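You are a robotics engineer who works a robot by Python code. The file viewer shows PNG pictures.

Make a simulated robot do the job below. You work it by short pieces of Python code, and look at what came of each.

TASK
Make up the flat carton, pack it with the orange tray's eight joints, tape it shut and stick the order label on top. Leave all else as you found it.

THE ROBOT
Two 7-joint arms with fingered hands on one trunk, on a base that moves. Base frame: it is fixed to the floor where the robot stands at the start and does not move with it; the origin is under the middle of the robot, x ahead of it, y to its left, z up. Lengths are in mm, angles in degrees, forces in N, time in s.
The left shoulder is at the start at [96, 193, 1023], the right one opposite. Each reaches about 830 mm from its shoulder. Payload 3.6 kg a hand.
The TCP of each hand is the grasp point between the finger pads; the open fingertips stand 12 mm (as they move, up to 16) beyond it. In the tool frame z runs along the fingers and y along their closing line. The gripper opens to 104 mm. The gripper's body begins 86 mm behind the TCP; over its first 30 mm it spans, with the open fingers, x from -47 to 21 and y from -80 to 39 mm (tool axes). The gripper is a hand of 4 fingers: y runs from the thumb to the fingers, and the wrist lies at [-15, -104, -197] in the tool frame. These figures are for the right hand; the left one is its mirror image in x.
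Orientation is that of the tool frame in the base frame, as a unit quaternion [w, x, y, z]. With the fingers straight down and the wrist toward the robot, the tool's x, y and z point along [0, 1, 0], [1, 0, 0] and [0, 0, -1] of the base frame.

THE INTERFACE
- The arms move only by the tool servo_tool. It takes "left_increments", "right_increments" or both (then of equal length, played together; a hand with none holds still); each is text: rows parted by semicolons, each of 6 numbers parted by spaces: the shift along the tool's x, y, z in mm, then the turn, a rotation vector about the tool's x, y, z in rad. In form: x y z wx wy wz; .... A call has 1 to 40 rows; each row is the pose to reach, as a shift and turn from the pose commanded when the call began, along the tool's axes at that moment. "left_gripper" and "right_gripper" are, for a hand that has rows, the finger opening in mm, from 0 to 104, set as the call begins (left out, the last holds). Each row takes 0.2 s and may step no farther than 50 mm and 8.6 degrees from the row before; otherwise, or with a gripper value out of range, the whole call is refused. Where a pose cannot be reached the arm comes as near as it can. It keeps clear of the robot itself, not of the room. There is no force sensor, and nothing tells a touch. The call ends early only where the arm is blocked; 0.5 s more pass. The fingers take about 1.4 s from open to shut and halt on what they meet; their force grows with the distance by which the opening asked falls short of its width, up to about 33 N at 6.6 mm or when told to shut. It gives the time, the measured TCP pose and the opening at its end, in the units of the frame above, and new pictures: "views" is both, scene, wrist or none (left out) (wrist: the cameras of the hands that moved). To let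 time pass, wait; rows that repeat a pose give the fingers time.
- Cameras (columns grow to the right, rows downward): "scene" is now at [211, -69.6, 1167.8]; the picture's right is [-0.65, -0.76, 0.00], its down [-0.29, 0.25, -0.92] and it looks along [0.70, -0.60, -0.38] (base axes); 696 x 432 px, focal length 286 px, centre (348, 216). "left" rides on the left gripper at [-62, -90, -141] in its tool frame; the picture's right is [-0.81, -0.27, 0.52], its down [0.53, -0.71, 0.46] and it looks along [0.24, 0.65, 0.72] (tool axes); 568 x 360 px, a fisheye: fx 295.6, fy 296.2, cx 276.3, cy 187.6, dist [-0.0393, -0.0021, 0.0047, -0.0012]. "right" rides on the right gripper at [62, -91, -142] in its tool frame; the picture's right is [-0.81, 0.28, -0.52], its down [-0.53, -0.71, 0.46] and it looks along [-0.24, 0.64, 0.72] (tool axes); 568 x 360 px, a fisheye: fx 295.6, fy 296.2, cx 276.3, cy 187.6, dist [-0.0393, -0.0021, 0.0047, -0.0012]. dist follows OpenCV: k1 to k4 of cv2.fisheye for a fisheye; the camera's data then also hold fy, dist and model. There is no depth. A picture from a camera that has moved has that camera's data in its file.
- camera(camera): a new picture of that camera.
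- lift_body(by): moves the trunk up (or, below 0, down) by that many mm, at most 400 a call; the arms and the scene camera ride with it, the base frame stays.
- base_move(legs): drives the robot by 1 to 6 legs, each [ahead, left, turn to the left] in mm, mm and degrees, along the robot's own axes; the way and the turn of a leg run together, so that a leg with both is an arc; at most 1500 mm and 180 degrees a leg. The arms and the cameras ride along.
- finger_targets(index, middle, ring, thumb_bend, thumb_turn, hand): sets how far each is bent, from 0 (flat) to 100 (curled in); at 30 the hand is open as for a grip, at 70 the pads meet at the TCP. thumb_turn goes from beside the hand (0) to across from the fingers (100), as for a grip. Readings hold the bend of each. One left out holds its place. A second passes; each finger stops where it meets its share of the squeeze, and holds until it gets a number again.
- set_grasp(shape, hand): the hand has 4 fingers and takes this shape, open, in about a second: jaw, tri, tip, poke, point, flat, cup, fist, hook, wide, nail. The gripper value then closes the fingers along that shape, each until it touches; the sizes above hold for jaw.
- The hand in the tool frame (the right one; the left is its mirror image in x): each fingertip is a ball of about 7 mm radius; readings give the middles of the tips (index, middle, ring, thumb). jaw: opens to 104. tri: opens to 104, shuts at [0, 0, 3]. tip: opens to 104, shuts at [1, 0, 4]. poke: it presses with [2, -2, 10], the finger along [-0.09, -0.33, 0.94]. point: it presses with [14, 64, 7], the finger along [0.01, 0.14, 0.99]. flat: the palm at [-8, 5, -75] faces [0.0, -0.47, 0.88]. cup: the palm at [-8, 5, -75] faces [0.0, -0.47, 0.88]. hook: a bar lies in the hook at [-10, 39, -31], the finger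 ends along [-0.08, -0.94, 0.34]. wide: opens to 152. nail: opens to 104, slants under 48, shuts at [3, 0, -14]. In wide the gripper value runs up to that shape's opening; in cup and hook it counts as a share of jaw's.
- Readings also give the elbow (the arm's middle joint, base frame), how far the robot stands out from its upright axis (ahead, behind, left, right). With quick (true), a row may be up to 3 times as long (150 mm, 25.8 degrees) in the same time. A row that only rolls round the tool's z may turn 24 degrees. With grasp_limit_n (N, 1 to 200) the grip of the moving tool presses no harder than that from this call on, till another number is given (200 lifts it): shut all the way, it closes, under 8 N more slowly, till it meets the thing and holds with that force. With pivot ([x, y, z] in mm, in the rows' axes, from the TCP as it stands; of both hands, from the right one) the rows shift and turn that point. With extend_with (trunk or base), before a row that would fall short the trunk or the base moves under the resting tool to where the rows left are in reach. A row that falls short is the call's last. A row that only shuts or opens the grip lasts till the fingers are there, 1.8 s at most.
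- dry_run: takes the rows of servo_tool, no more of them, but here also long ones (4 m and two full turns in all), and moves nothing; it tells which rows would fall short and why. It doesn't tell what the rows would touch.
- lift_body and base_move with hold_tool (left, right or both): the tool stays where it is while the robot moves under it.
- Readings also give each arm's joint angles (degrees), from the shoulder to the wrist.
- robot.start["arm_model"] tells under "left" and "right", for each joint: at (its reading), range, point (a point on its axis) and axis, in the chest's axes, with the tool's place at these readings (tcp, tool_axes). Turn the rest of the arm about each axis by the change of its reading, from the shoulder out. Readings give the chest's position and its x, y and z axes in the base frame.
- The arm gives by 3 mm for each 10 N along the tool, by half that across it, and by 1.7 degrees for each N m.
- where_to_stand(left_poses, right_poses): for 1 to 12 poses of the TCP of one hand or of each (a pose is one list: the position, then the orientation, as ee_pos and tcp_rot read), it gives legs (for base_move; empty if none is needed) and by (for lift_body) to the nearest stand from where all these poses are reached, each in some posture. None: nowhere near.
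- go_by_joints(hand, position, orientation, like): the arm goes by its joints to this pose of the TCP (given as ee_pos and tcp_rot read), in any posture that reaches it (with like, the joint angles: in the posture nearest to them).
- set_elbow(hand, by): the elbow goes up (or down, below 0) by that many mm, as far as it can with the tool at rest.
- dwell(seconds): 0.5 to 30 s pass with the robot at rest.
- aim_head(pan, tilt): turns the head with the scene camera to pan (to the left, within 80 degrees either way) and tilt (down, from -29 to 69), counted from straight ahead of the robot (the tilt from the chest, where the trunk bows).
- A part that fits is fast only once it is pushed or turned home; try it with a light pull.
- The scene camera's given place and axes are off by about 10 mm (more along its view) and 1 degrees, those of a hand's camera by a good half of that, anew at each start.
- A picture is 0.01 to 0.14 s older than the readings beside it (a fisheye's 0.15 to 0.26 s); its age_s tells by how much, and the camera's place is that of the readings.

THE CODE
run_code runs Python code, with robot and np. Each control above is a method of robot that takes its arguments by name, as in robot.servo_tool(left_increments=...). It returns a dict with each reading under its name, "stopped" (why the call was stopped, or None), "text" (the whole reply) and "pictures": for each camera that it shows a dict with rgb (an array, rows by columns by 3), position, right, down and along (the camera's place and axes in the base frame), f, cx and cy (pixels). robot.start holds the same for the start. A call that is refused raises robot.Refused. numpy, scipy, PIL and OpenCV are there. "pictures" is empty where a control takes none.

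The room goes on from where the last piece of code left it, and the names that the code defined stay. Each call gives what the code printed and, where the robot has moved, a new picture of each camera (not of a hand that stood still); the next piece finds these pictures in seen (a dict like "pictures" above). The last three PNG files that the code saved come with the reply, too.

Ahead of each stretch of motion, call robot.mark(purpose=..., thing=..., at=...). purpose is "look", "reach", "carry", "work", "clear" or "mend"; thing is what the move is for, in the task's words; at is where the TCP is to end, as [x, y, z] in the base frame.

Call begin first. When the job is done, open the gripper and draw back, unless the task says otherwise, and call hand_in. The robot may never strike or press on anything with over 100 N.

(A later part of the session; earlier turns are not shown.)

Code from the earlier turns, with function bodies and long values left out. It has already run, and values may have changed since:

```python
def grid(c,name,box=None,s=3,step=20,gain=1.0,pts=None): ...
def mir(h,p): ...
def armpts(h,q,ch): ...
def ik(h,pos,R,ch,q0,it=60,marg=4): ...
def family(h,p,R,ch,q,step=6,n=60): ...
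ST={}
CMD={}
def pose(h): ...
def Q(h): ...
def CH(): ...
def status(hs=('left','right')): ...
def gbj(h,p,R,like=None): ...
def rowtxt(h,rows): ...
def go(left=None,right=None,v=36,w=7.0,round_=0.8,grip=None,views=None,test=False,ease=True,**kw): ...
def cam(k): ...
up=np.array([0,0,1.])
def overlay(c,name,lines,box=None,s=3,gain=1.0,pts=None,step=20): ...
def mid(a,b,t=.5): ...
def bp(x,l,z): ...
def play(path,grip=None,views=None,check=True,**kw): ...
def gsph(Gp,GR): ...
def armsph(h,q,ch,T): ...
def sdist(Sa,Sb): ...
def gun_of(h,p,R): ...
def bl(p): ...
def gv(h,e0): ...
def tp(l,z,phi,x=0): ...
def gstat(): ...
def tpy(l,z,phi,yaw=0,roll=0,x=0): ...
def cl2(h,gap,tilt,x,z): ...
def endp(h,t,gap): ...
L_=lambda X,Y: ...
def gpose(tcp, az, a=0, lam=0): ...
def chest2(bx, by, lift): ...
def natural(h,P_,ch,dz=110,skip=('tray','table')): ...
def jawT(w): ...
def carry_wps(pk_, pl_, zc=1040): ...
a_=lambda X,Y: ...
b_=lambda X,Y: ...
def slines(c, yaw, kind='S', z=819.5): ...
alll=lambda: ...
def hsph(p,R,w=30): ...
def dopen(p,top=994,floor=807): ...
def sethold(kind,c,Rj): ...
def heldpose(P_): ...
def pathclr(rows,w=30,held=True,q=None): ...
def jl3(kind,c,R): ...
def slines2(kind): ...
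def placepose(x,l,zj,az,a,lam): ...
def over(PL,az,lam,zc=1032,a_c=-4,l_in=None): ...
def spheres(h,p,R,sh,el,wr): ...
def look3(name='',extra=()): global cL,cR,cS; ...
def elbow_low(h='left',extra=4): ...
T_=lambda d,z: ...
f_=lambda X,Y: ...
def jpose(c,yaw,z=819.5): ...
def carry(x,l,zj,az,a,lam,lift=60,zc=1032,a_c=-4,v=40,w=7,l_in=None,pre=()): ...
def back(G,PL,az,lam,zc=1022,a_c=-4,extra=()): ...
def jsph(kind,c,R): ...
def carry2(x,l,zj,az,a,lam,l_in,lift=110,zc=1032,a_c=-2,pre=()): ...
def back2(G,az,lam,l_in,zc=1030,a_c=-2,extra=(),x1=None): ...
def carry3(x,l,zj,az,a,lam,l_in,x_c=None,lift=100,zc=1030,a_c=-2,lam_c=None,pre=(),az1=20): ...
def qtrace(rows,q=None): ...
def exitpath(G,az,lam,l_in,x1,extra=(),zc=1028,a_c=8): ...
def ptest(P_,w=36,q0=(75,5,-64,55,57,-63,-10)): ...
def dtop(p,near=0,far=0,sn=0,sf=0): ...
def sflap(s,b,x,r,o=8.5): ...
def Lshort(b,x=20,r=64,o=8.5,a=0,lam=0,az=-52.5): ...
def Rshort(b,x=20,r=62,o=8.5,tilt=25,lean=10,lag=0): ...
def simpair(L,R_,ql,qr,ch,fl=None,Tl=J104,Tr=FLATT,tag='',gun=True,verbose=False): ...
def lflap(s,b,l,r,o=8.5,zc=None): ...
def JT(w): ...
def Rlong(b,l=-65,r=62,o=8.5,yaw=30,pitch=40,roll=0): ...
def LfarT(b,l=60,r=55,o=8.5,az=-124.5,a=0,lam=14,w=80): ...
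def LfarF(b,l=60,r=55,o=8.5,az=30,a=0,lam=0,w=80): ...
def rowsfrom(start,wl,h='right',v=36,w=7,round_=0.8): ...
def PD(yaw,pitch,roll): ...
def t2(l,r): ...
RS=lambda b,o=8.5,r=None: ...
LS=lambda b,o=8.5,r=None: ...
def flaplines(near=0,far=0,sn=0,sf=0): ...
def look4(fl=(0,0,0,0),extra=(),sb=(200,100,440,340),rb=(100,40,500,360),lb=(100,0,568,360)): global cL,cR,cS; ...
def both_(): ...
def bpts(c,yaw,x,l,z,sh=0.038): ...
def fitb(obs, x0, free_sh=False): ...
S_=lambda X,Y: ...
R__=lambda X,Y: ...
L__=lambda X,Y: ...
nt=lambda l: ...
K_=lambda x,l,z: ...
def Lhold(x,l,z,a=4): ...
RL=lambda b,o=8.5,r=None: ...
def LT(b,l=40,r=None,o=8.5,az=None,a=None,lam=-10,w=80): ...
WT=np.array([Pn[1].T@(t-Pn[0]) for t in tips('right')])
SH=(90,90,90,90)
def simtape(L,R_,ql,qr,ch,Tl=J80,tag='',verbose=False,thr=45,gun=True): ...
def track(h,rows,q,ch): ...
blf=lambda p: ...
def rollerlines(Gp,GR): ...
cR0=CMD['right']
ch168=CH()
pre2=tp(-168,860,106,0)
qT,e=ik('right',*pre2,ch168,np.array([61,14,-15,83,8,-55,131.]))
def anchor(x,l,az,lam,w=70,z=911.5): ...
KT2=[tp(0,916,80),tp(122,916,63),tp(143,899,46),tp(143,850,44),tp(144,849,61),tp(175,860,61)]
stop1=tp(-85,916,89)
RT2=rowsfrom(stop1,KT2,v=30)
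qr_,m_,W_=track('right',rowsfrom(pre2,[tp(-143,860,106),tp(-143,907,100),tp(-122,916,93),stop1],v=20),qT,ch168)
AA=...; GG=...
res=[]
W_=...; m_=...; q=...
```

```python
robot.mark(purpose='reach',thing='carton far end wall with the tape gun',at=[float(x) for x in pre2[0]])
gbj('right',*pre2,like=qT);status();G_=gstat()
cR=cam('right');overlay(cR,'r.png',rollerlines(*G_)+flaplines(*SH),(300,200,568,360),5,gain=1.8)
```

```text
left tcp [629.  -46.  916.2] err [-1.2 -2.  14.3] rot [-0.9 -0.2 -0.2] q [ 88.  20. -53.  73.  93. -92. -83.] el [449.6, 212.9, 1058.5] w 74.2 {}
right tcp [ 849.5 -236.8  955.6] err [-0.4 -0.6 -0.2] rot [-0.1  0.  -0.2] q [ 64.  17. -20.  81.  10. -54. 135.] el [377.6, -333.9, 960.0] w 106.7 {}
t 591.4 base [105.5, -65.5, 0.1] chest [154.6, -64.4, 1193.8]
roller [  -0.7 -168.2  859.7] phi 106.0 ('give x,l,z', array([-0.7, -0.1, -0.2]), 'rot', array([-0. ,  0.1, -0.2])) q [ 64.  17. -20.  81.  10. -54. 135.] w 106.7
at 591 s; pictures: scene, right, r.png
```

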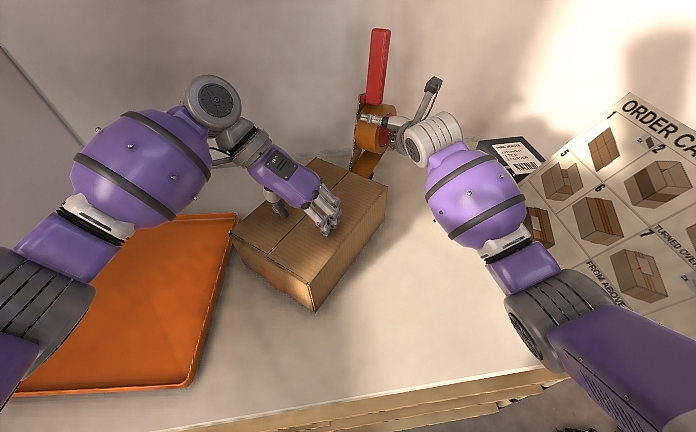

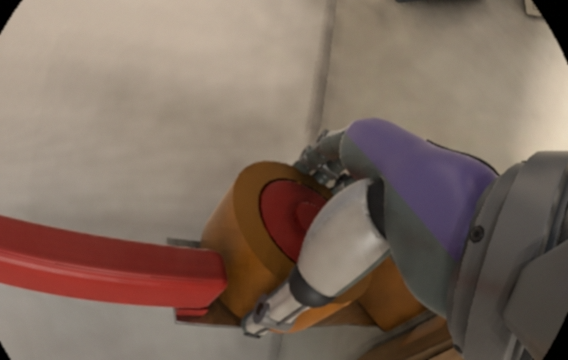

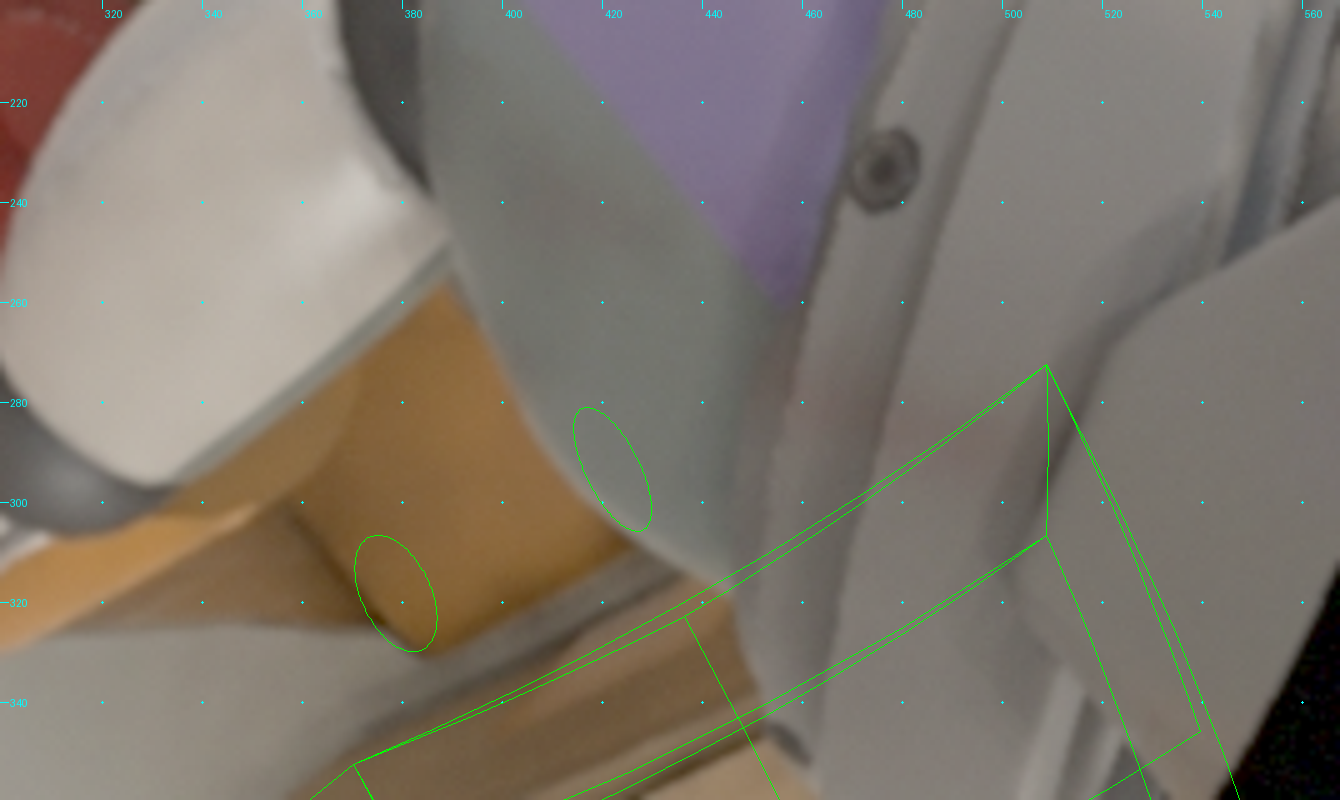

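```python
eR=pose('right')[0]-CMD['right'][0];print(eR)
robot.mark(purpose='work',thing='tape the carton shut',at=[float(x) for x in tp(-142,856,106)[0]])
go(right=[tpy(-142,856,106)],v=10);G_=gstat();print(gv('left',np.zeros(3)))
cR=cam('right');overlay(cR,'r.png',rollerlines(*G_)+flaplines(*SH),(300,200,568,360),5,gain=1.8)
```

```text
[-0.4 -0.6 -0.2]
roller [   1.5 -146.3  854.9] phi 105.1 ('give x,l,z', array([ 1.5, -2.8,  0.1]), 'rot', array([-0.9,  0.2, -0.3])) q [ 60.  15. -20.  86.   6. -56. 137.] w 106.7
('give x,l,z', array([-2.3, -0.7, 14.3]), 'rot', array([-0.7,  0.4, -0.2]))
at 593 s; pictures: scene, right, r.png
```

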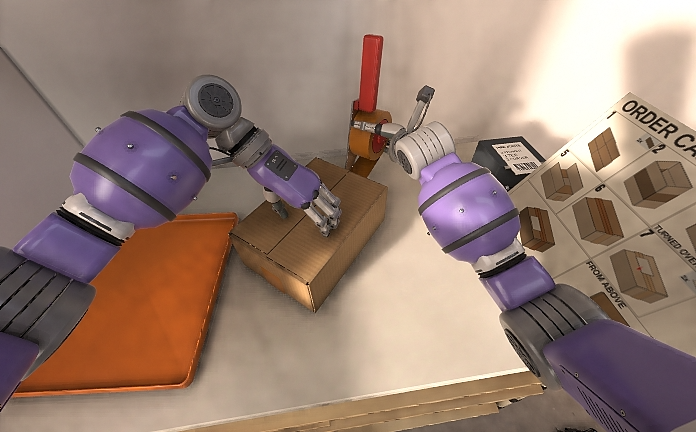

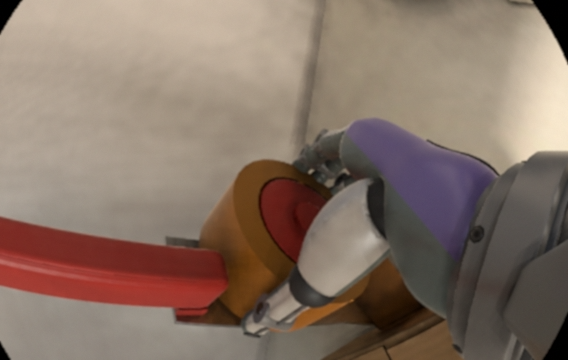

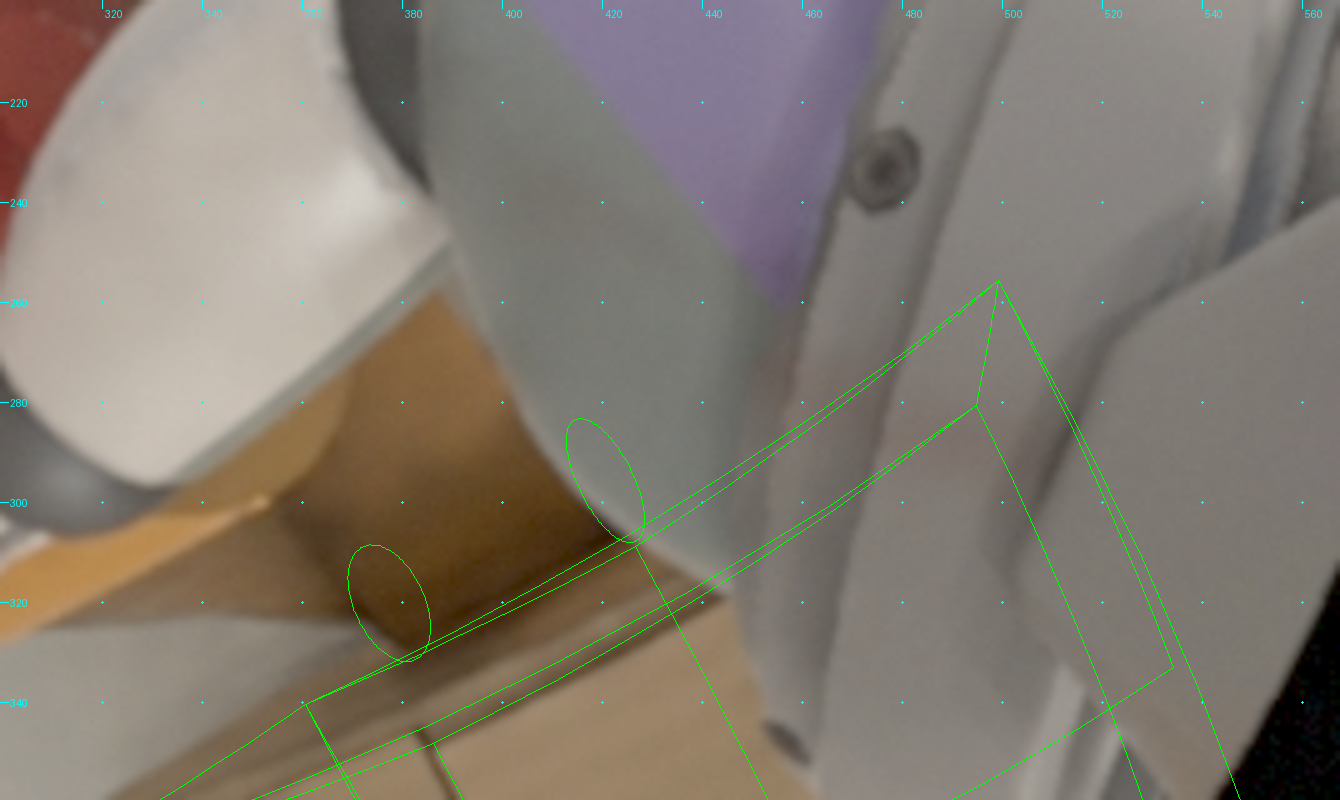

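```python
go(right=[tpy(-139,857,106),tpy(-139,880,103),tpy(-139,900,100)],v=[5,12,12],round_=0.3);G_=gstat();print(gv('left',np.zeros(3)))
go(right=[tpy(-137.5,908,98),tpy(-133,913.5,96),tpy(-125,915.5,94),tpy(-100,915.5,91)],v=[7,7,8,12],round_=0.3);G_=gstat();print(gv('left',np.zeros(3)))
cR=cam('right');overlay(cR,'r.png',rollerlines(*G_),(300,200,568,360),5,gain=1.8)
cS=cam('scene');overlay(cS,'s.png',rollerlines(*G_)+flaplines(*SH),(220,100,420,320),5,gain=1.3)
```

```text
roller [   1.  -145.5  897.8] phi 98.6 ('give x,l,z', array([ 0.9, -3.9, -0.5]), 'rot', array([-1.4,  0.1, -0.2])) q [ 61.  16. -21.  94.   1. -60. 137.] w 106.4
('give x,l,z', array([-2.4, -0.6, 14.3]), 'rot', array([-0.7,  0.5, -0.2]))
roller [  1.8 -97.7 917.5] phi 91.5 ('give x,l,z', array([1.8, 1.4, 1.6]), 'rot', array([ 0.5,  0. , -0.1])) q [ 57.  14. -26. 105. -10. -66. 140.] w 105.7
('give x,l,z', array([-2.4, -0.3, 14.2]), 'rot', array([-0.8,  0.5, -0.2]))
at 597 s; pictures: scene, right, r.png, s.png
```

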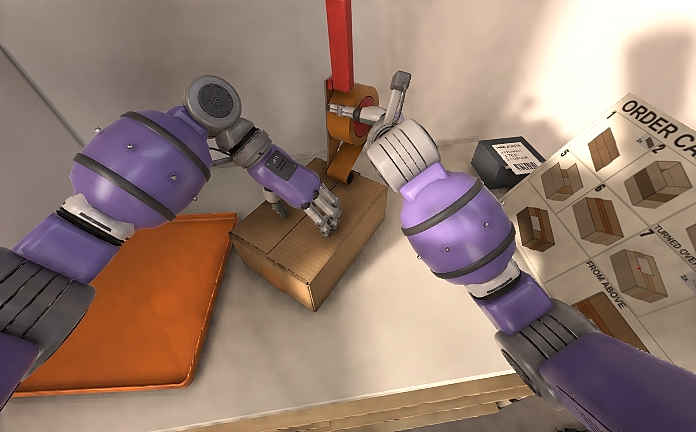

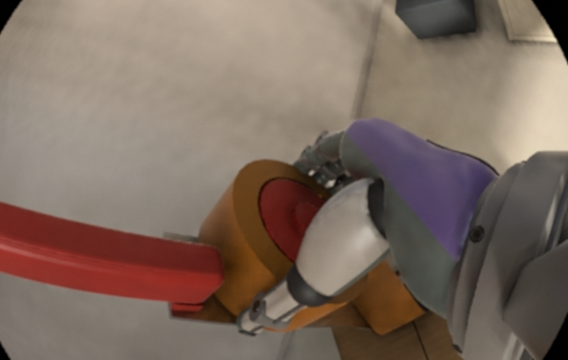

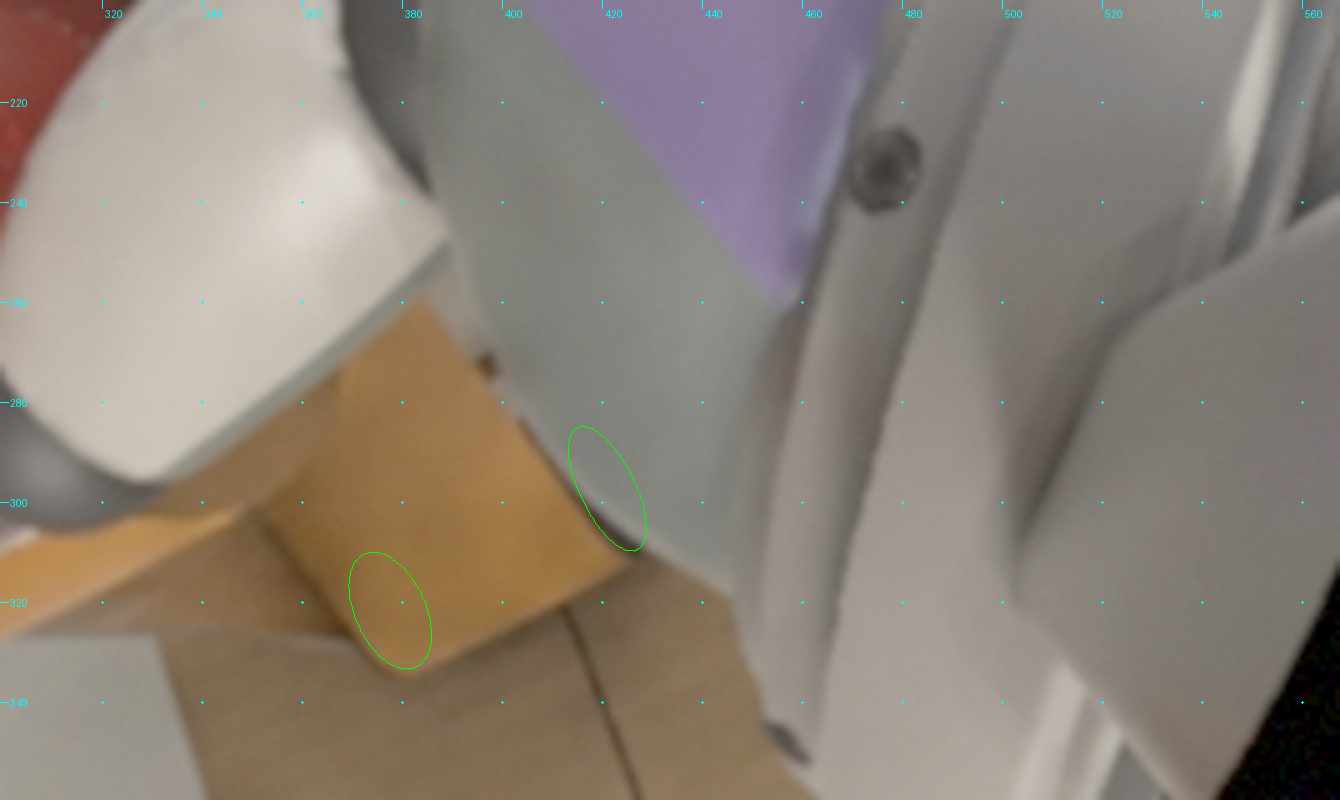

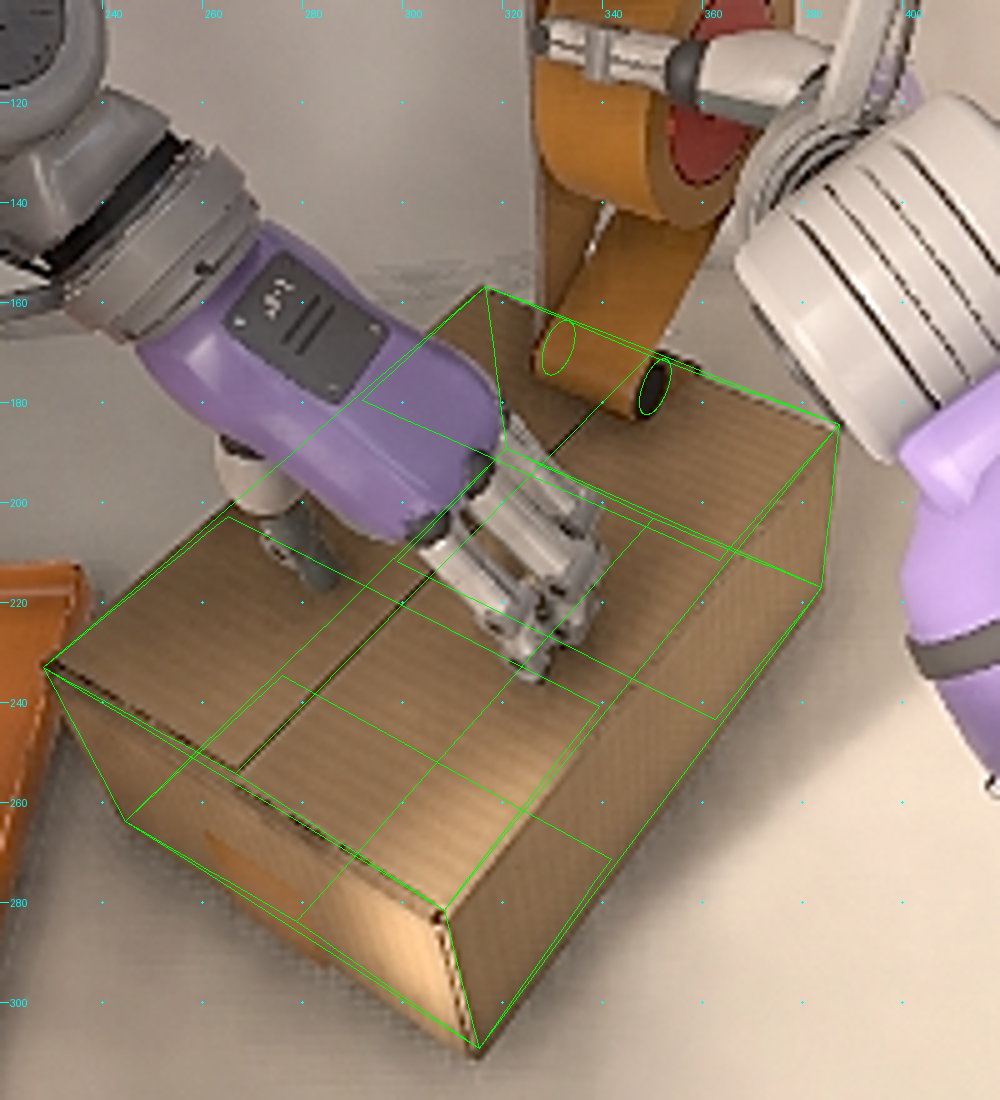

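```python
grid(cS,'s.png',(310,140,390,200),14,gain=1.5,step=10)
grid(cR,'r.png',None,2.4,gain=1.7)
print(ST['right_fingertips'])
```

```text
[[5.0, 65.2, -1.8], [-11.9, 64.5, 0.3], [-26.8, 60.4, -0.2], [1.2, -55.0, 2.6]]
at 597 s; pictures: s.png, r.png
```

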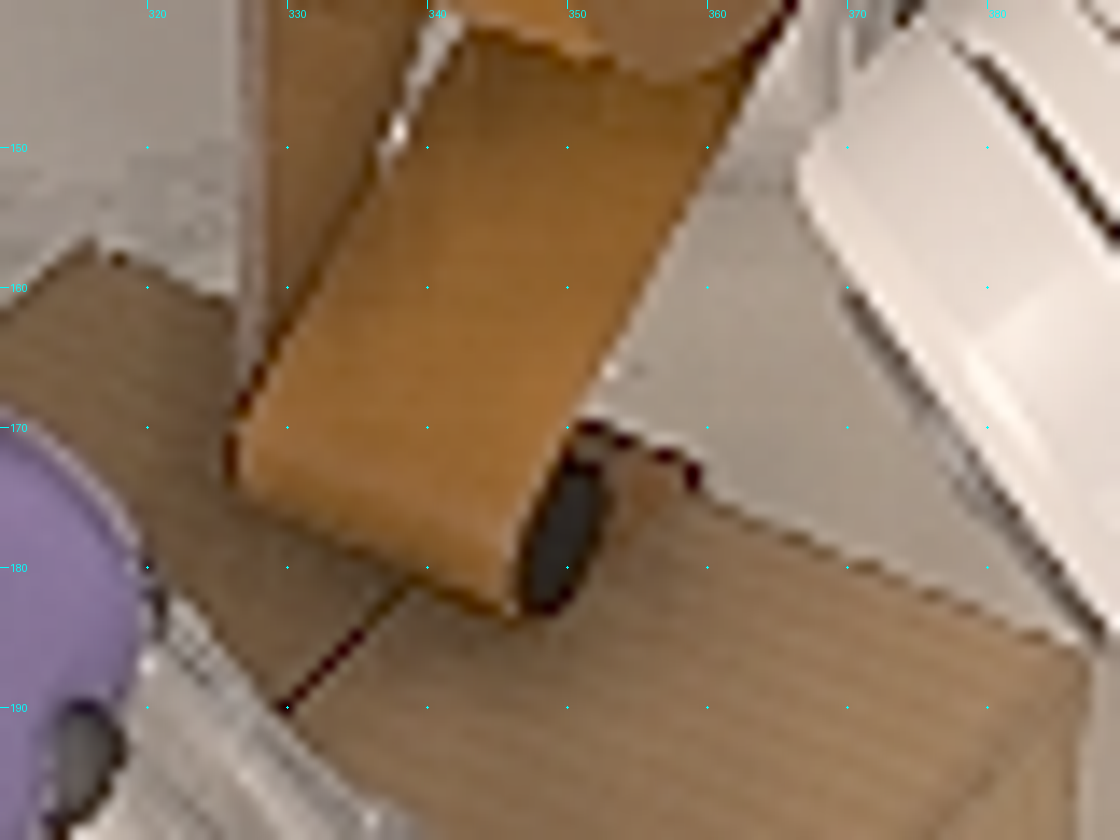

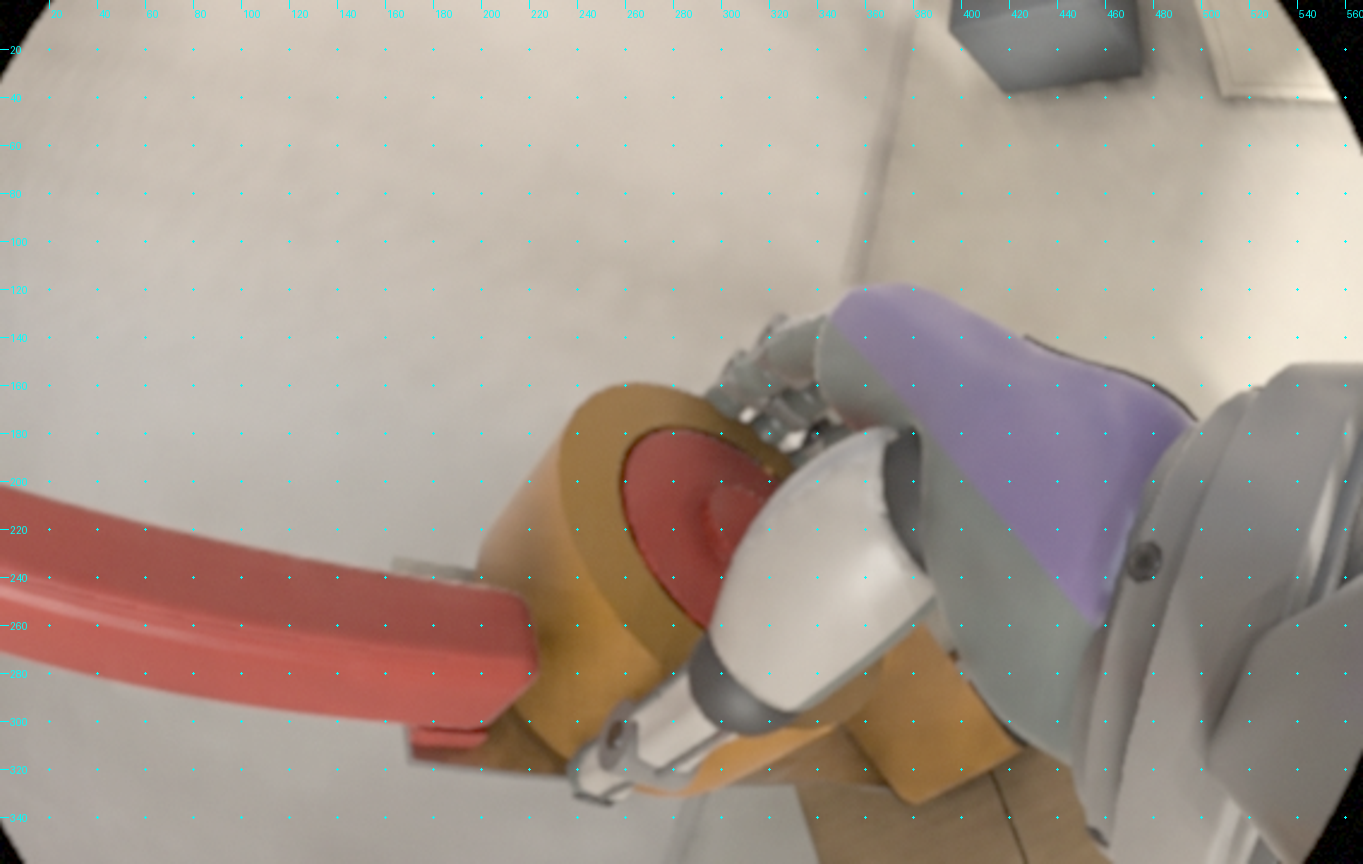

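```python
AN=anchor(66,35,-48,34)
a0=(pose('left')[0]+up*14,CMD['left'][1]);a1=(AN[0]+up*18,AN[1]);am=mid(a0,a1,.5);am=(am[0]+up*8,am[1]);a2=(AN[0]-up*10,AN[1])
RL=rowsfrom(CMD['left'],[a0,am,a1,AN,a2],h='left',v=[16,30,30,12,8],w=7,round_=0.4)
simtape(RL,[pose('right')],Q('left'),Q('right'),CH(),Tl=JT(72),thr=70);print(len(RL))
for P_ in RL: print([bl(P_[0]+P_[1]@mir('left',t)).tolist() for t in JT(72)[[0,2,3]]])
```

```text
{'mL': (22, 2, ''), 'mR': (32, 0, ''), 'gunL': (69, 10, 'fing'), 'gunbox': (65, 19, ''), 'rollerbox': (-2, 19, ''), 'lbox': (44, 19, 'palm'), 'lfing': (-8, 0, 'fing')} 
    L [ 75.  31. -41.  73.  95. -65. -16.] [ 397.  272. 1019.] R [ 57.  14. -26. 106. -10. -66. 140.] [ 351. -320.  935.]
20
[[-54.0, 42.0, 901.0], [-50.0, 10.0, 908.0], [32.0, 49.0, 902.0]]
[[-55.0, 42.0, 912.0], [-51.0, 10.0, 919.0], [31.0, 49.0, 913.0]]
[[-56.0, 41.0, 925.0], [-50.0, 9.0, 932.0], [31.0, 49.0, 926.0]]
[[-51.0, 37.0, 930.0], [-42.0, 5.0, 936.0], [35.0, 53.0, 926.0]]
[[-45.0, 32.0, 934.0], [-33.0, 1.0, 938.0], [38.0, 57.0, 927.0]]
[[-38.0, 27.0, 938.0], [-23.0, -2.0, 940.0], [41.0, 60.0, 927.0]]
[[-31.0, 23.0, 941.0], [-13.0, -5.0, 942.0], [44.0, 64.0, 927.0]]
[[-24.0, 18.0, 945.0], [-3.0, -8.0, 944.0], [46.0, 67.0, 928.0]]
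[[-16.0, 14.0, 948.0], [7.0, -10.0, 945.0], [48.0, 70.0, 929.0]]
[[-7.0, 10.0, 950.0], [18.0, -11.0, 945.0], [49.0, 72.0, 929.0]]
[[2.0, 6.0, 950.0], [28.0, -12.0, 943.0], [50.0, 75.0, 929.0]]
[[11.0, 3.0, 950.0], [39.0, -13.0, 941.0], [51.0, 76.0, 928.0]]
[[20.0, -0.0, 949.0], [49.0, -12.0, 938.0], [52.0, 78.0, 928.0]]
[[30.0, -3.0, 948.0], [59.0, -12.0, 936.0], [52.0, 78.0, 928.0]]
[[39.0, -5.0, 947.0], [68.0, -10.0, 933.0], [53.0, 79.0, 929.0]]
[[48.0, -6.0, 945.0], [77.0, -9.0, 929.0], [53.0, 79.0, 928.0]]
[[50.0, -7.0, 936.0], [79.0, -9.0, 919.0], [53.0, 79.0, 919.0]]
[[50.0, -7.0, 925.0], [79.0, -9.0, 909.0], [53.0, 79.0, 909.0]]
[[50.0, -7.0, 920.0], [79.0, -9.0, 903.0], [53.0, 79.0, 903.0]]
[[50.0, -7.0, 918.0], [79.0, -9.0, 902.0], [53.0, 79.0, 901.0]]
at 597 s; pictures: none, as the robot has not moved
```

```python
robot.mark(purpose='reach',thing='carton top flap, to steady the carton',at=[float(x) for x in AN[0]])
play({'left':RL},grip={'left':70});both_();gstat()
cL=cam('left');grid(cL,'l.png',None,2.4,gain=1.5)
cS=cam('scene');overlay(cS,'s.png',flaplines(*SH),(200,100,420,320),5,gain=1.3)
```

```text
left ('give x,l,z', array([ 1.7, -0.1,  9.6]), 'rot', array([ 0.4, -0. , -0. ])) [[50.0, -6.0, 927.0], [66.0, -7.0, 918.0], [82.0, -7.0, 911.0], [53.0, 77.0, 914.0]] [ 76.  30. -40.  73.  94. -67. -15.]
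right ('give x,l,z', array([0.8, 1.4, 1.4]), 'rot', array([ 0.6, -0.3, -0.1])) [[-17.0, -209.0, 1009.0], [-15.0, -202.0, 994.0], [-15.0, -192.0, 981.0], [17.0, -104.0, 1053.0]] [ 57.  14. -26. 106. -10. -65. 140.]
roller [  2.3 -97.2 917.8] phi 91.6 ('give x,l,z', array([1.5, 1.5, 1.7]), 'rot', array([ 0.6, -0.3, -0.1])) q [ 57.  14. -26. 106. -10. -65. 140.] w 106.1
at 602 s; pictures: scene, left, l.png, s.png
```

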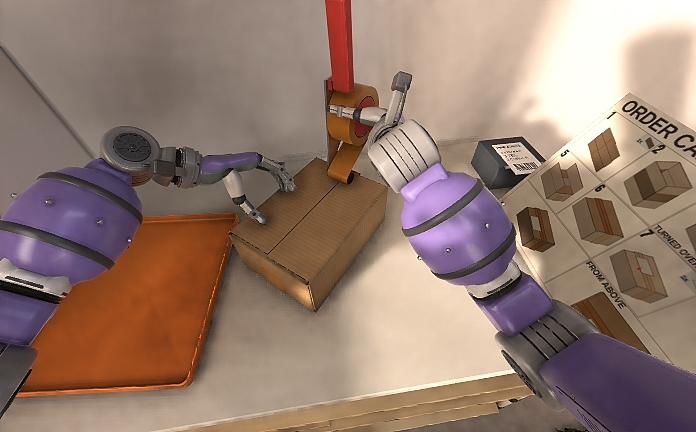

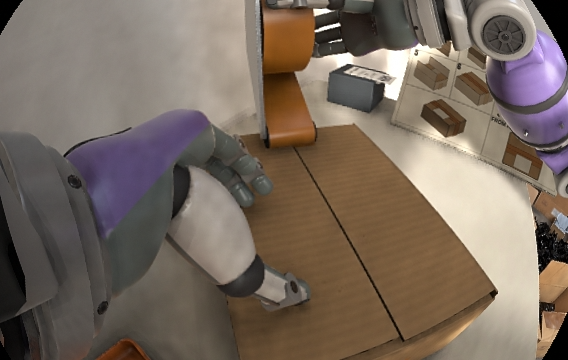

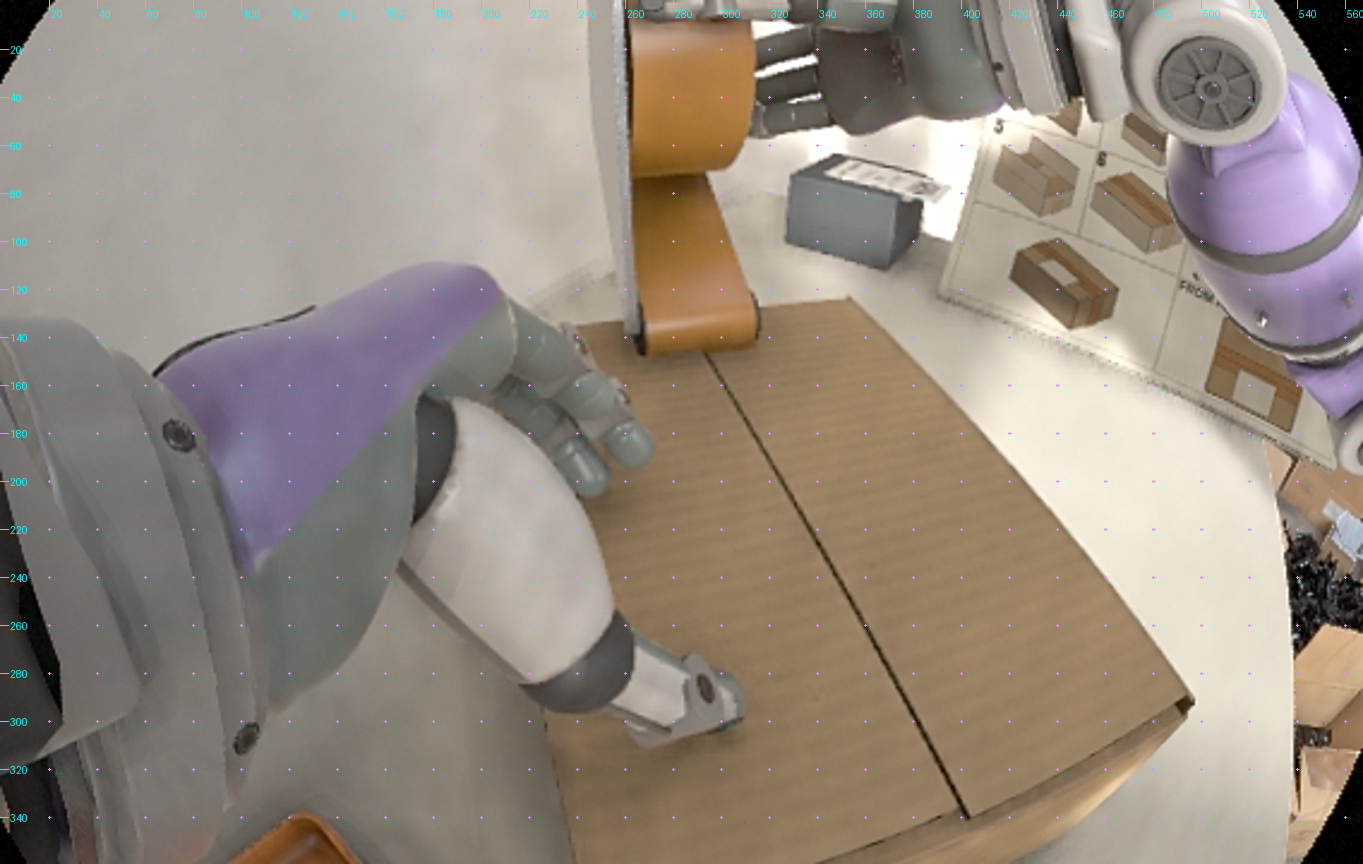

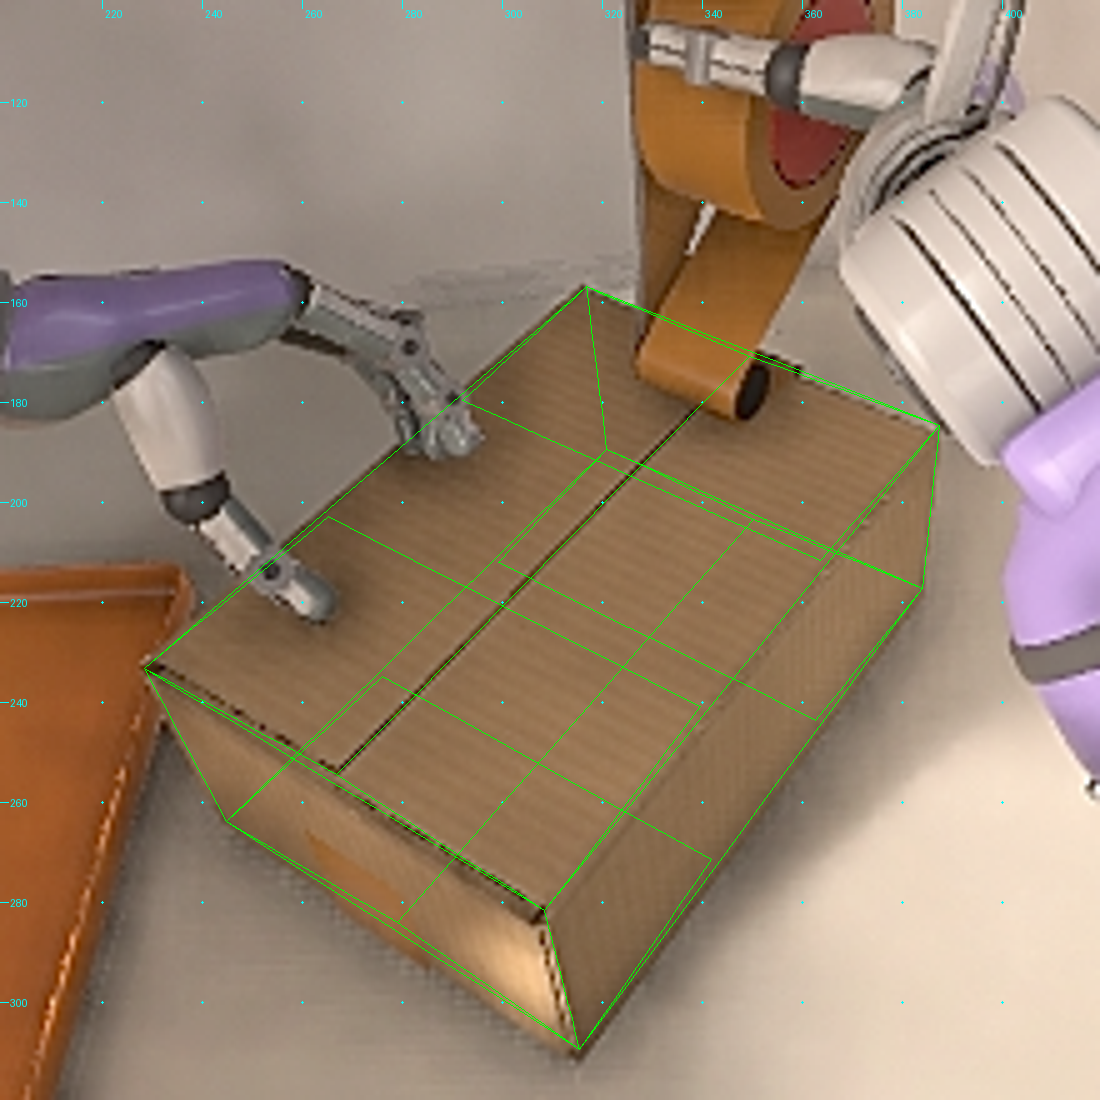

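```python
robot.mark(purpose='work',thing='tape the carton shut',at=[float(x) for x in tp(40,914.5,74)[0]])
RR=rowsfrom(CMD['right'],[tpy(-85,914.5,89,x=-1),tpy(-20,914.5,80,x=-1.5),tpy(45,915,72,x=-1.5)],v=[10,16,16],round_=0.3)
simtape([pose('left')],RR,Q('left'),Q('right'),CH(),Tl=JT(70),thr=50)
play({'right':RR});G_=gstat();print(gv('left',np.zeros(3)))
cL=cam('left');overlay(cL,'l.png',rollerlines(*G_),None,2.4,gain=1.5)
cR=cam('right');overlay(cR,'r.png',rollerlines(*G_),None,2.4,gain=1.7)
cS=cam('scene');grid(cS,'s.png',(200,100,420,320),5,gain=1.3)
```

```text
{'mL': (48, 0, ''), 'mR': (24, 14, ''), 'gunL': (12, 9, 'fing'), 'rollerbox': (-6, 4, ''), 'lfing': (-4, 14, 'fing')} 
    L [ 76.  30. -40.  73.  94. -67. -14.] [ 399.  271. 1021.] R [ 43.   5. -48. 120. -50. -71. 143.] [ 281. -264.  892.]
roller [ -1.   44.  917.7] phi 71.8 ('give x,l,z', array([-0.3, -0.6,  2.7]), 'rot', array([-0.2, -0.4,  0.2])) q [ 43.   5. -48. 120. -50. -71. 143.] w 106.0
('give x,l,z', array([-0.6, -2. , 11.2]), 'rot', array([0.7, 0.2, 0.3]))
at 605 s; pictures: scene, right, left, l.png, r.png, s.png
```

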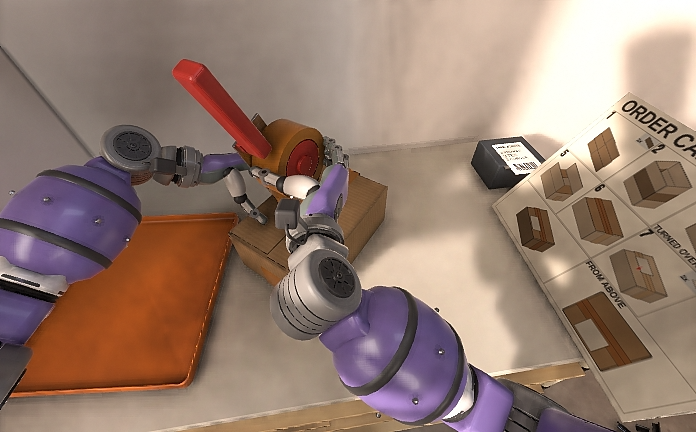

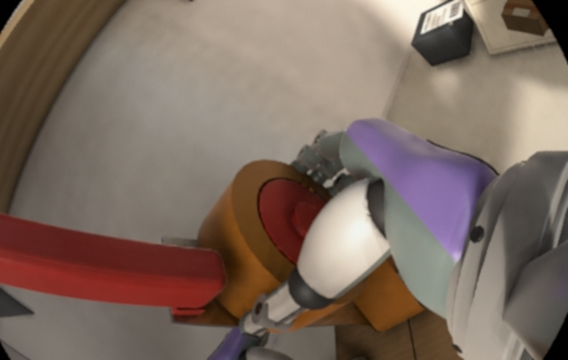

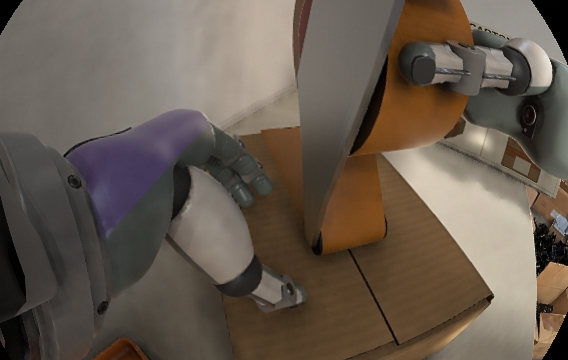

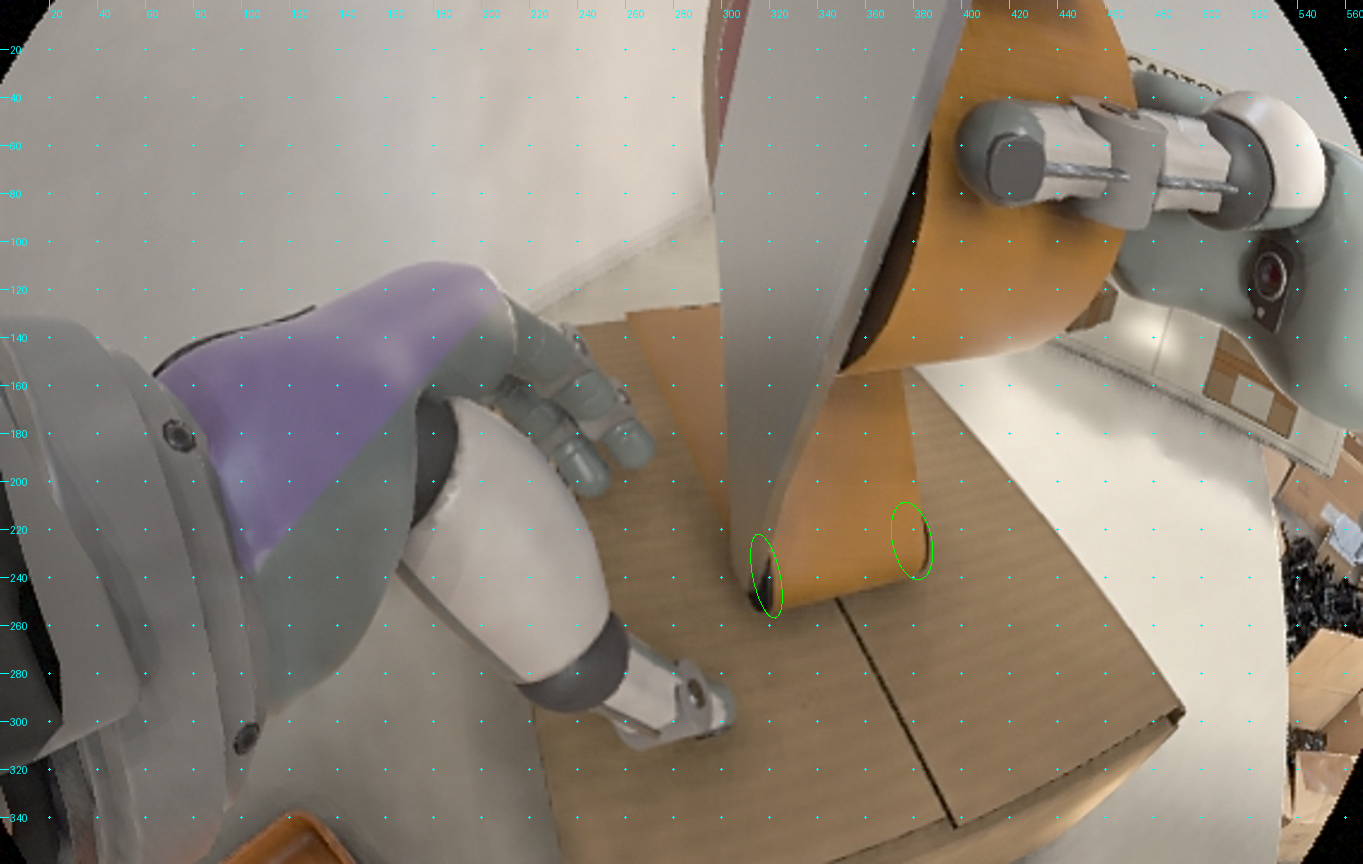

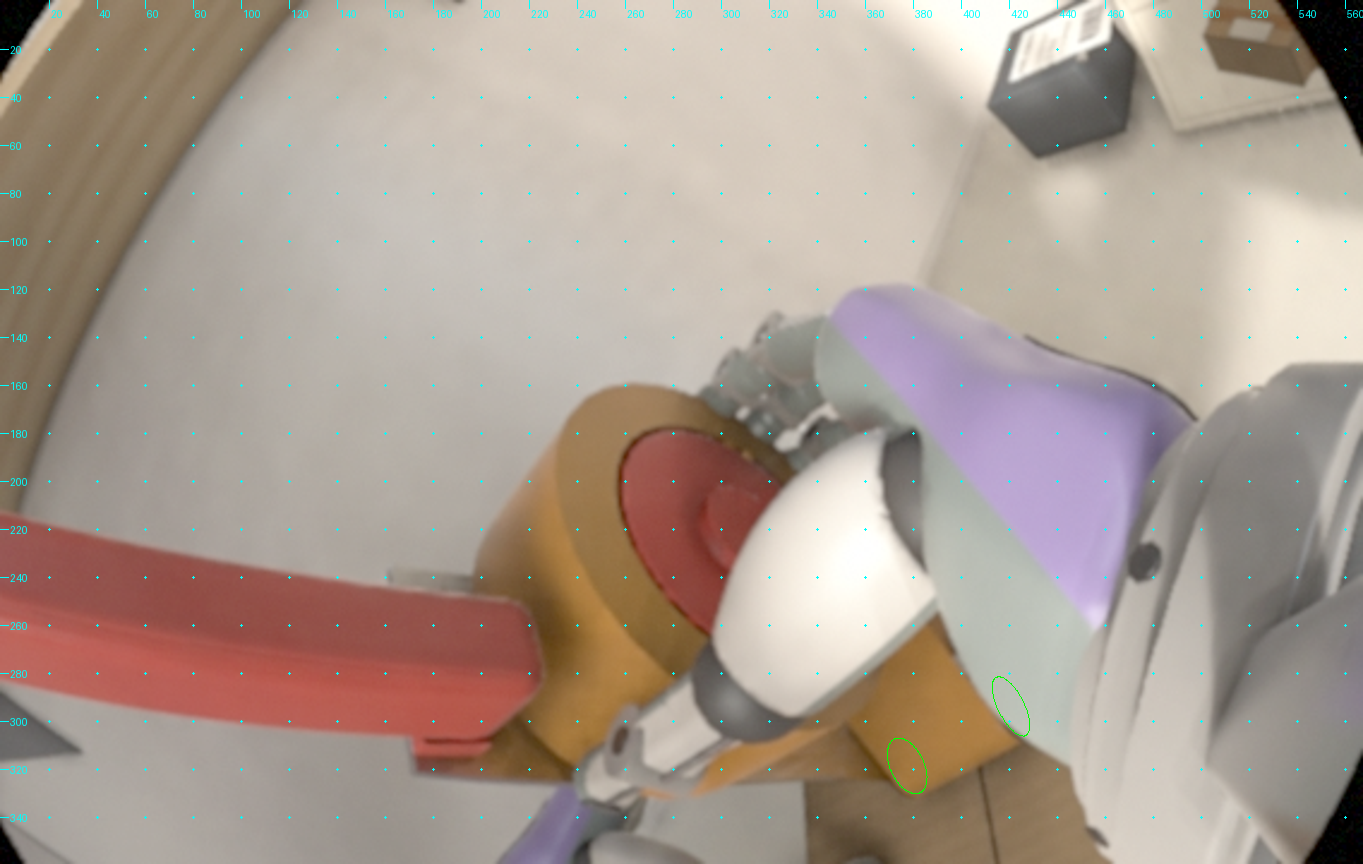

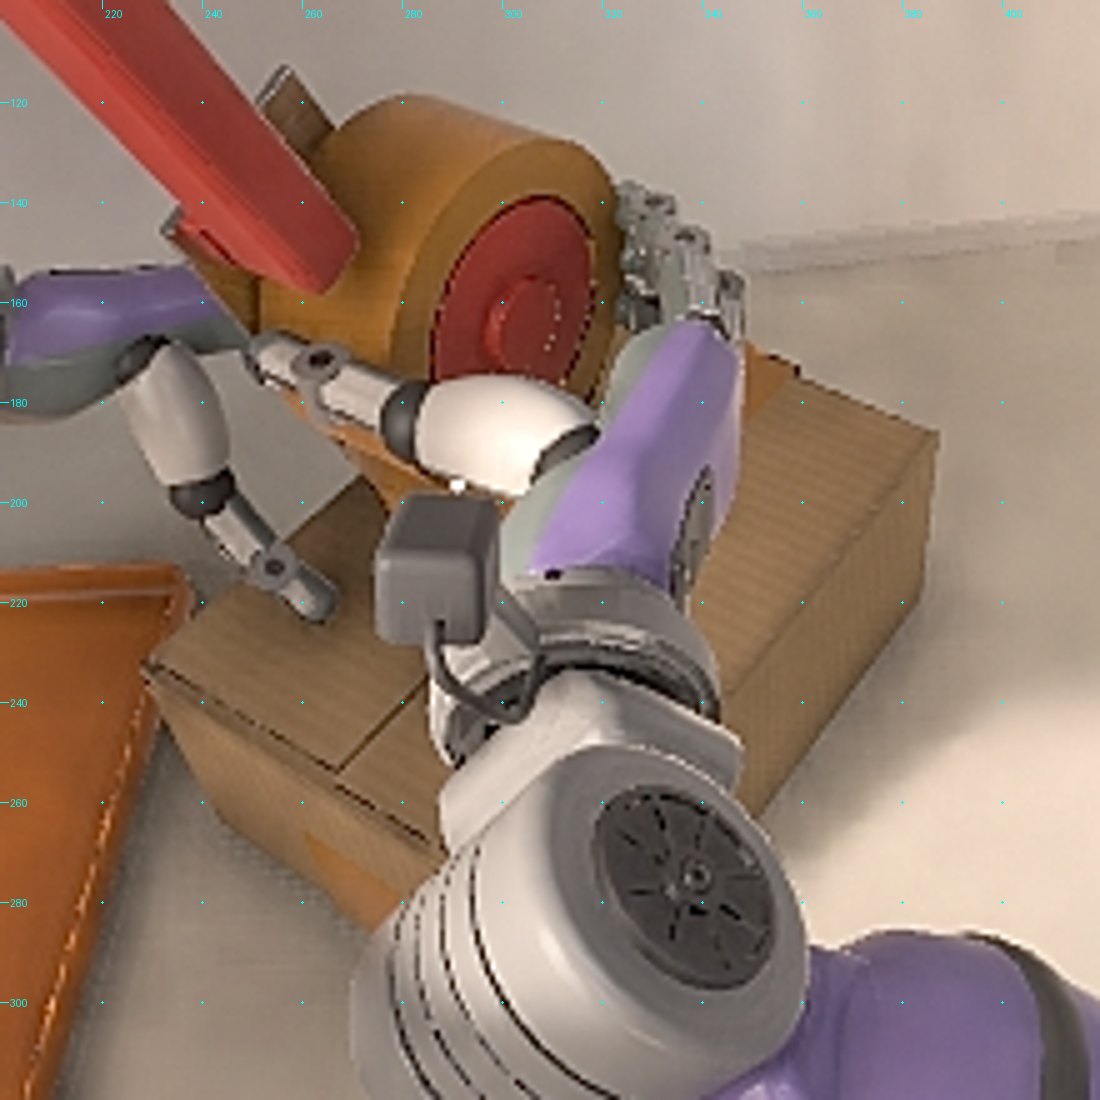

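```python
print('left cam',bl(cL['position']))
KE=[tpy(116,915,64,x=-1.5),tpy(129,914,58,x=-1.5),tpy(135.5,909,53,x=-1.5),tpy(138,900,48,x=-1.5),tpy(138,880,44,x=-1.5),tpy(138,849,44,x=-1.5)]
RR=rowsfrom(CMD['right'],KE,v=[16,9,8,8,11,11],w=4,round_=0.3)
simtape([pose('left')],RR+rowsfrom(RR[-1],[tpy(142,848,62),tpy(175,856,62)]),Q('left'),Q('right'),CH(),Tl=JT(70),thr=50)
Sl=armsph('left',Q('left'),CH(),JT(70));print([sdist(gsph(*gun_of('right',*P_)),Sl)[::2] for P_ in RR[::2]])
print(robot.dry_run(right_increments=rowtxt('right',RR))['text'][:400])
```

```text
left cam [  83.  159. 1067.]
 {'mL': (49, 0, ''), 'mR': (10, 19, ''), 'LR': (42, 4, 'cam/fing'), 'gunL': (19, 2, 'fing'), 'gunbox': (11, 22, ''), 'rollerbox': (-10, 15, ''), 'lfing': (-3, 25, 'fing'), 'rbox': (35, 22, 'palm'), 'rfing': (25, 22, 'fing'), 'guntab': (33, 22, '')} 
    L [ 77.  31. -42.  74.  95. -66. -14.] [ 401.  272. 1024.] R [ 35.  -1. -70. 107. -82. -78. 157.] [ 226. -221.  879.]
[(28, 'fing'), (20, 'fing'), (24, 'fing'), (32, 'fing'), (34, 'cam'), (34, 'cam'), (35, 'cam'), (37, 'fore'), (40, 'fore'), (34, 'fore')]
every row is in reach
right fingertips at the last pose, as now bent (base frame): [[560.0, 8.0, 995.0], [567.0, 6.0, 979.0], [569.0, 3.0, 962.0], [510.0, 105.0, 944.0]]
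at 605 s; pictures: scene
```

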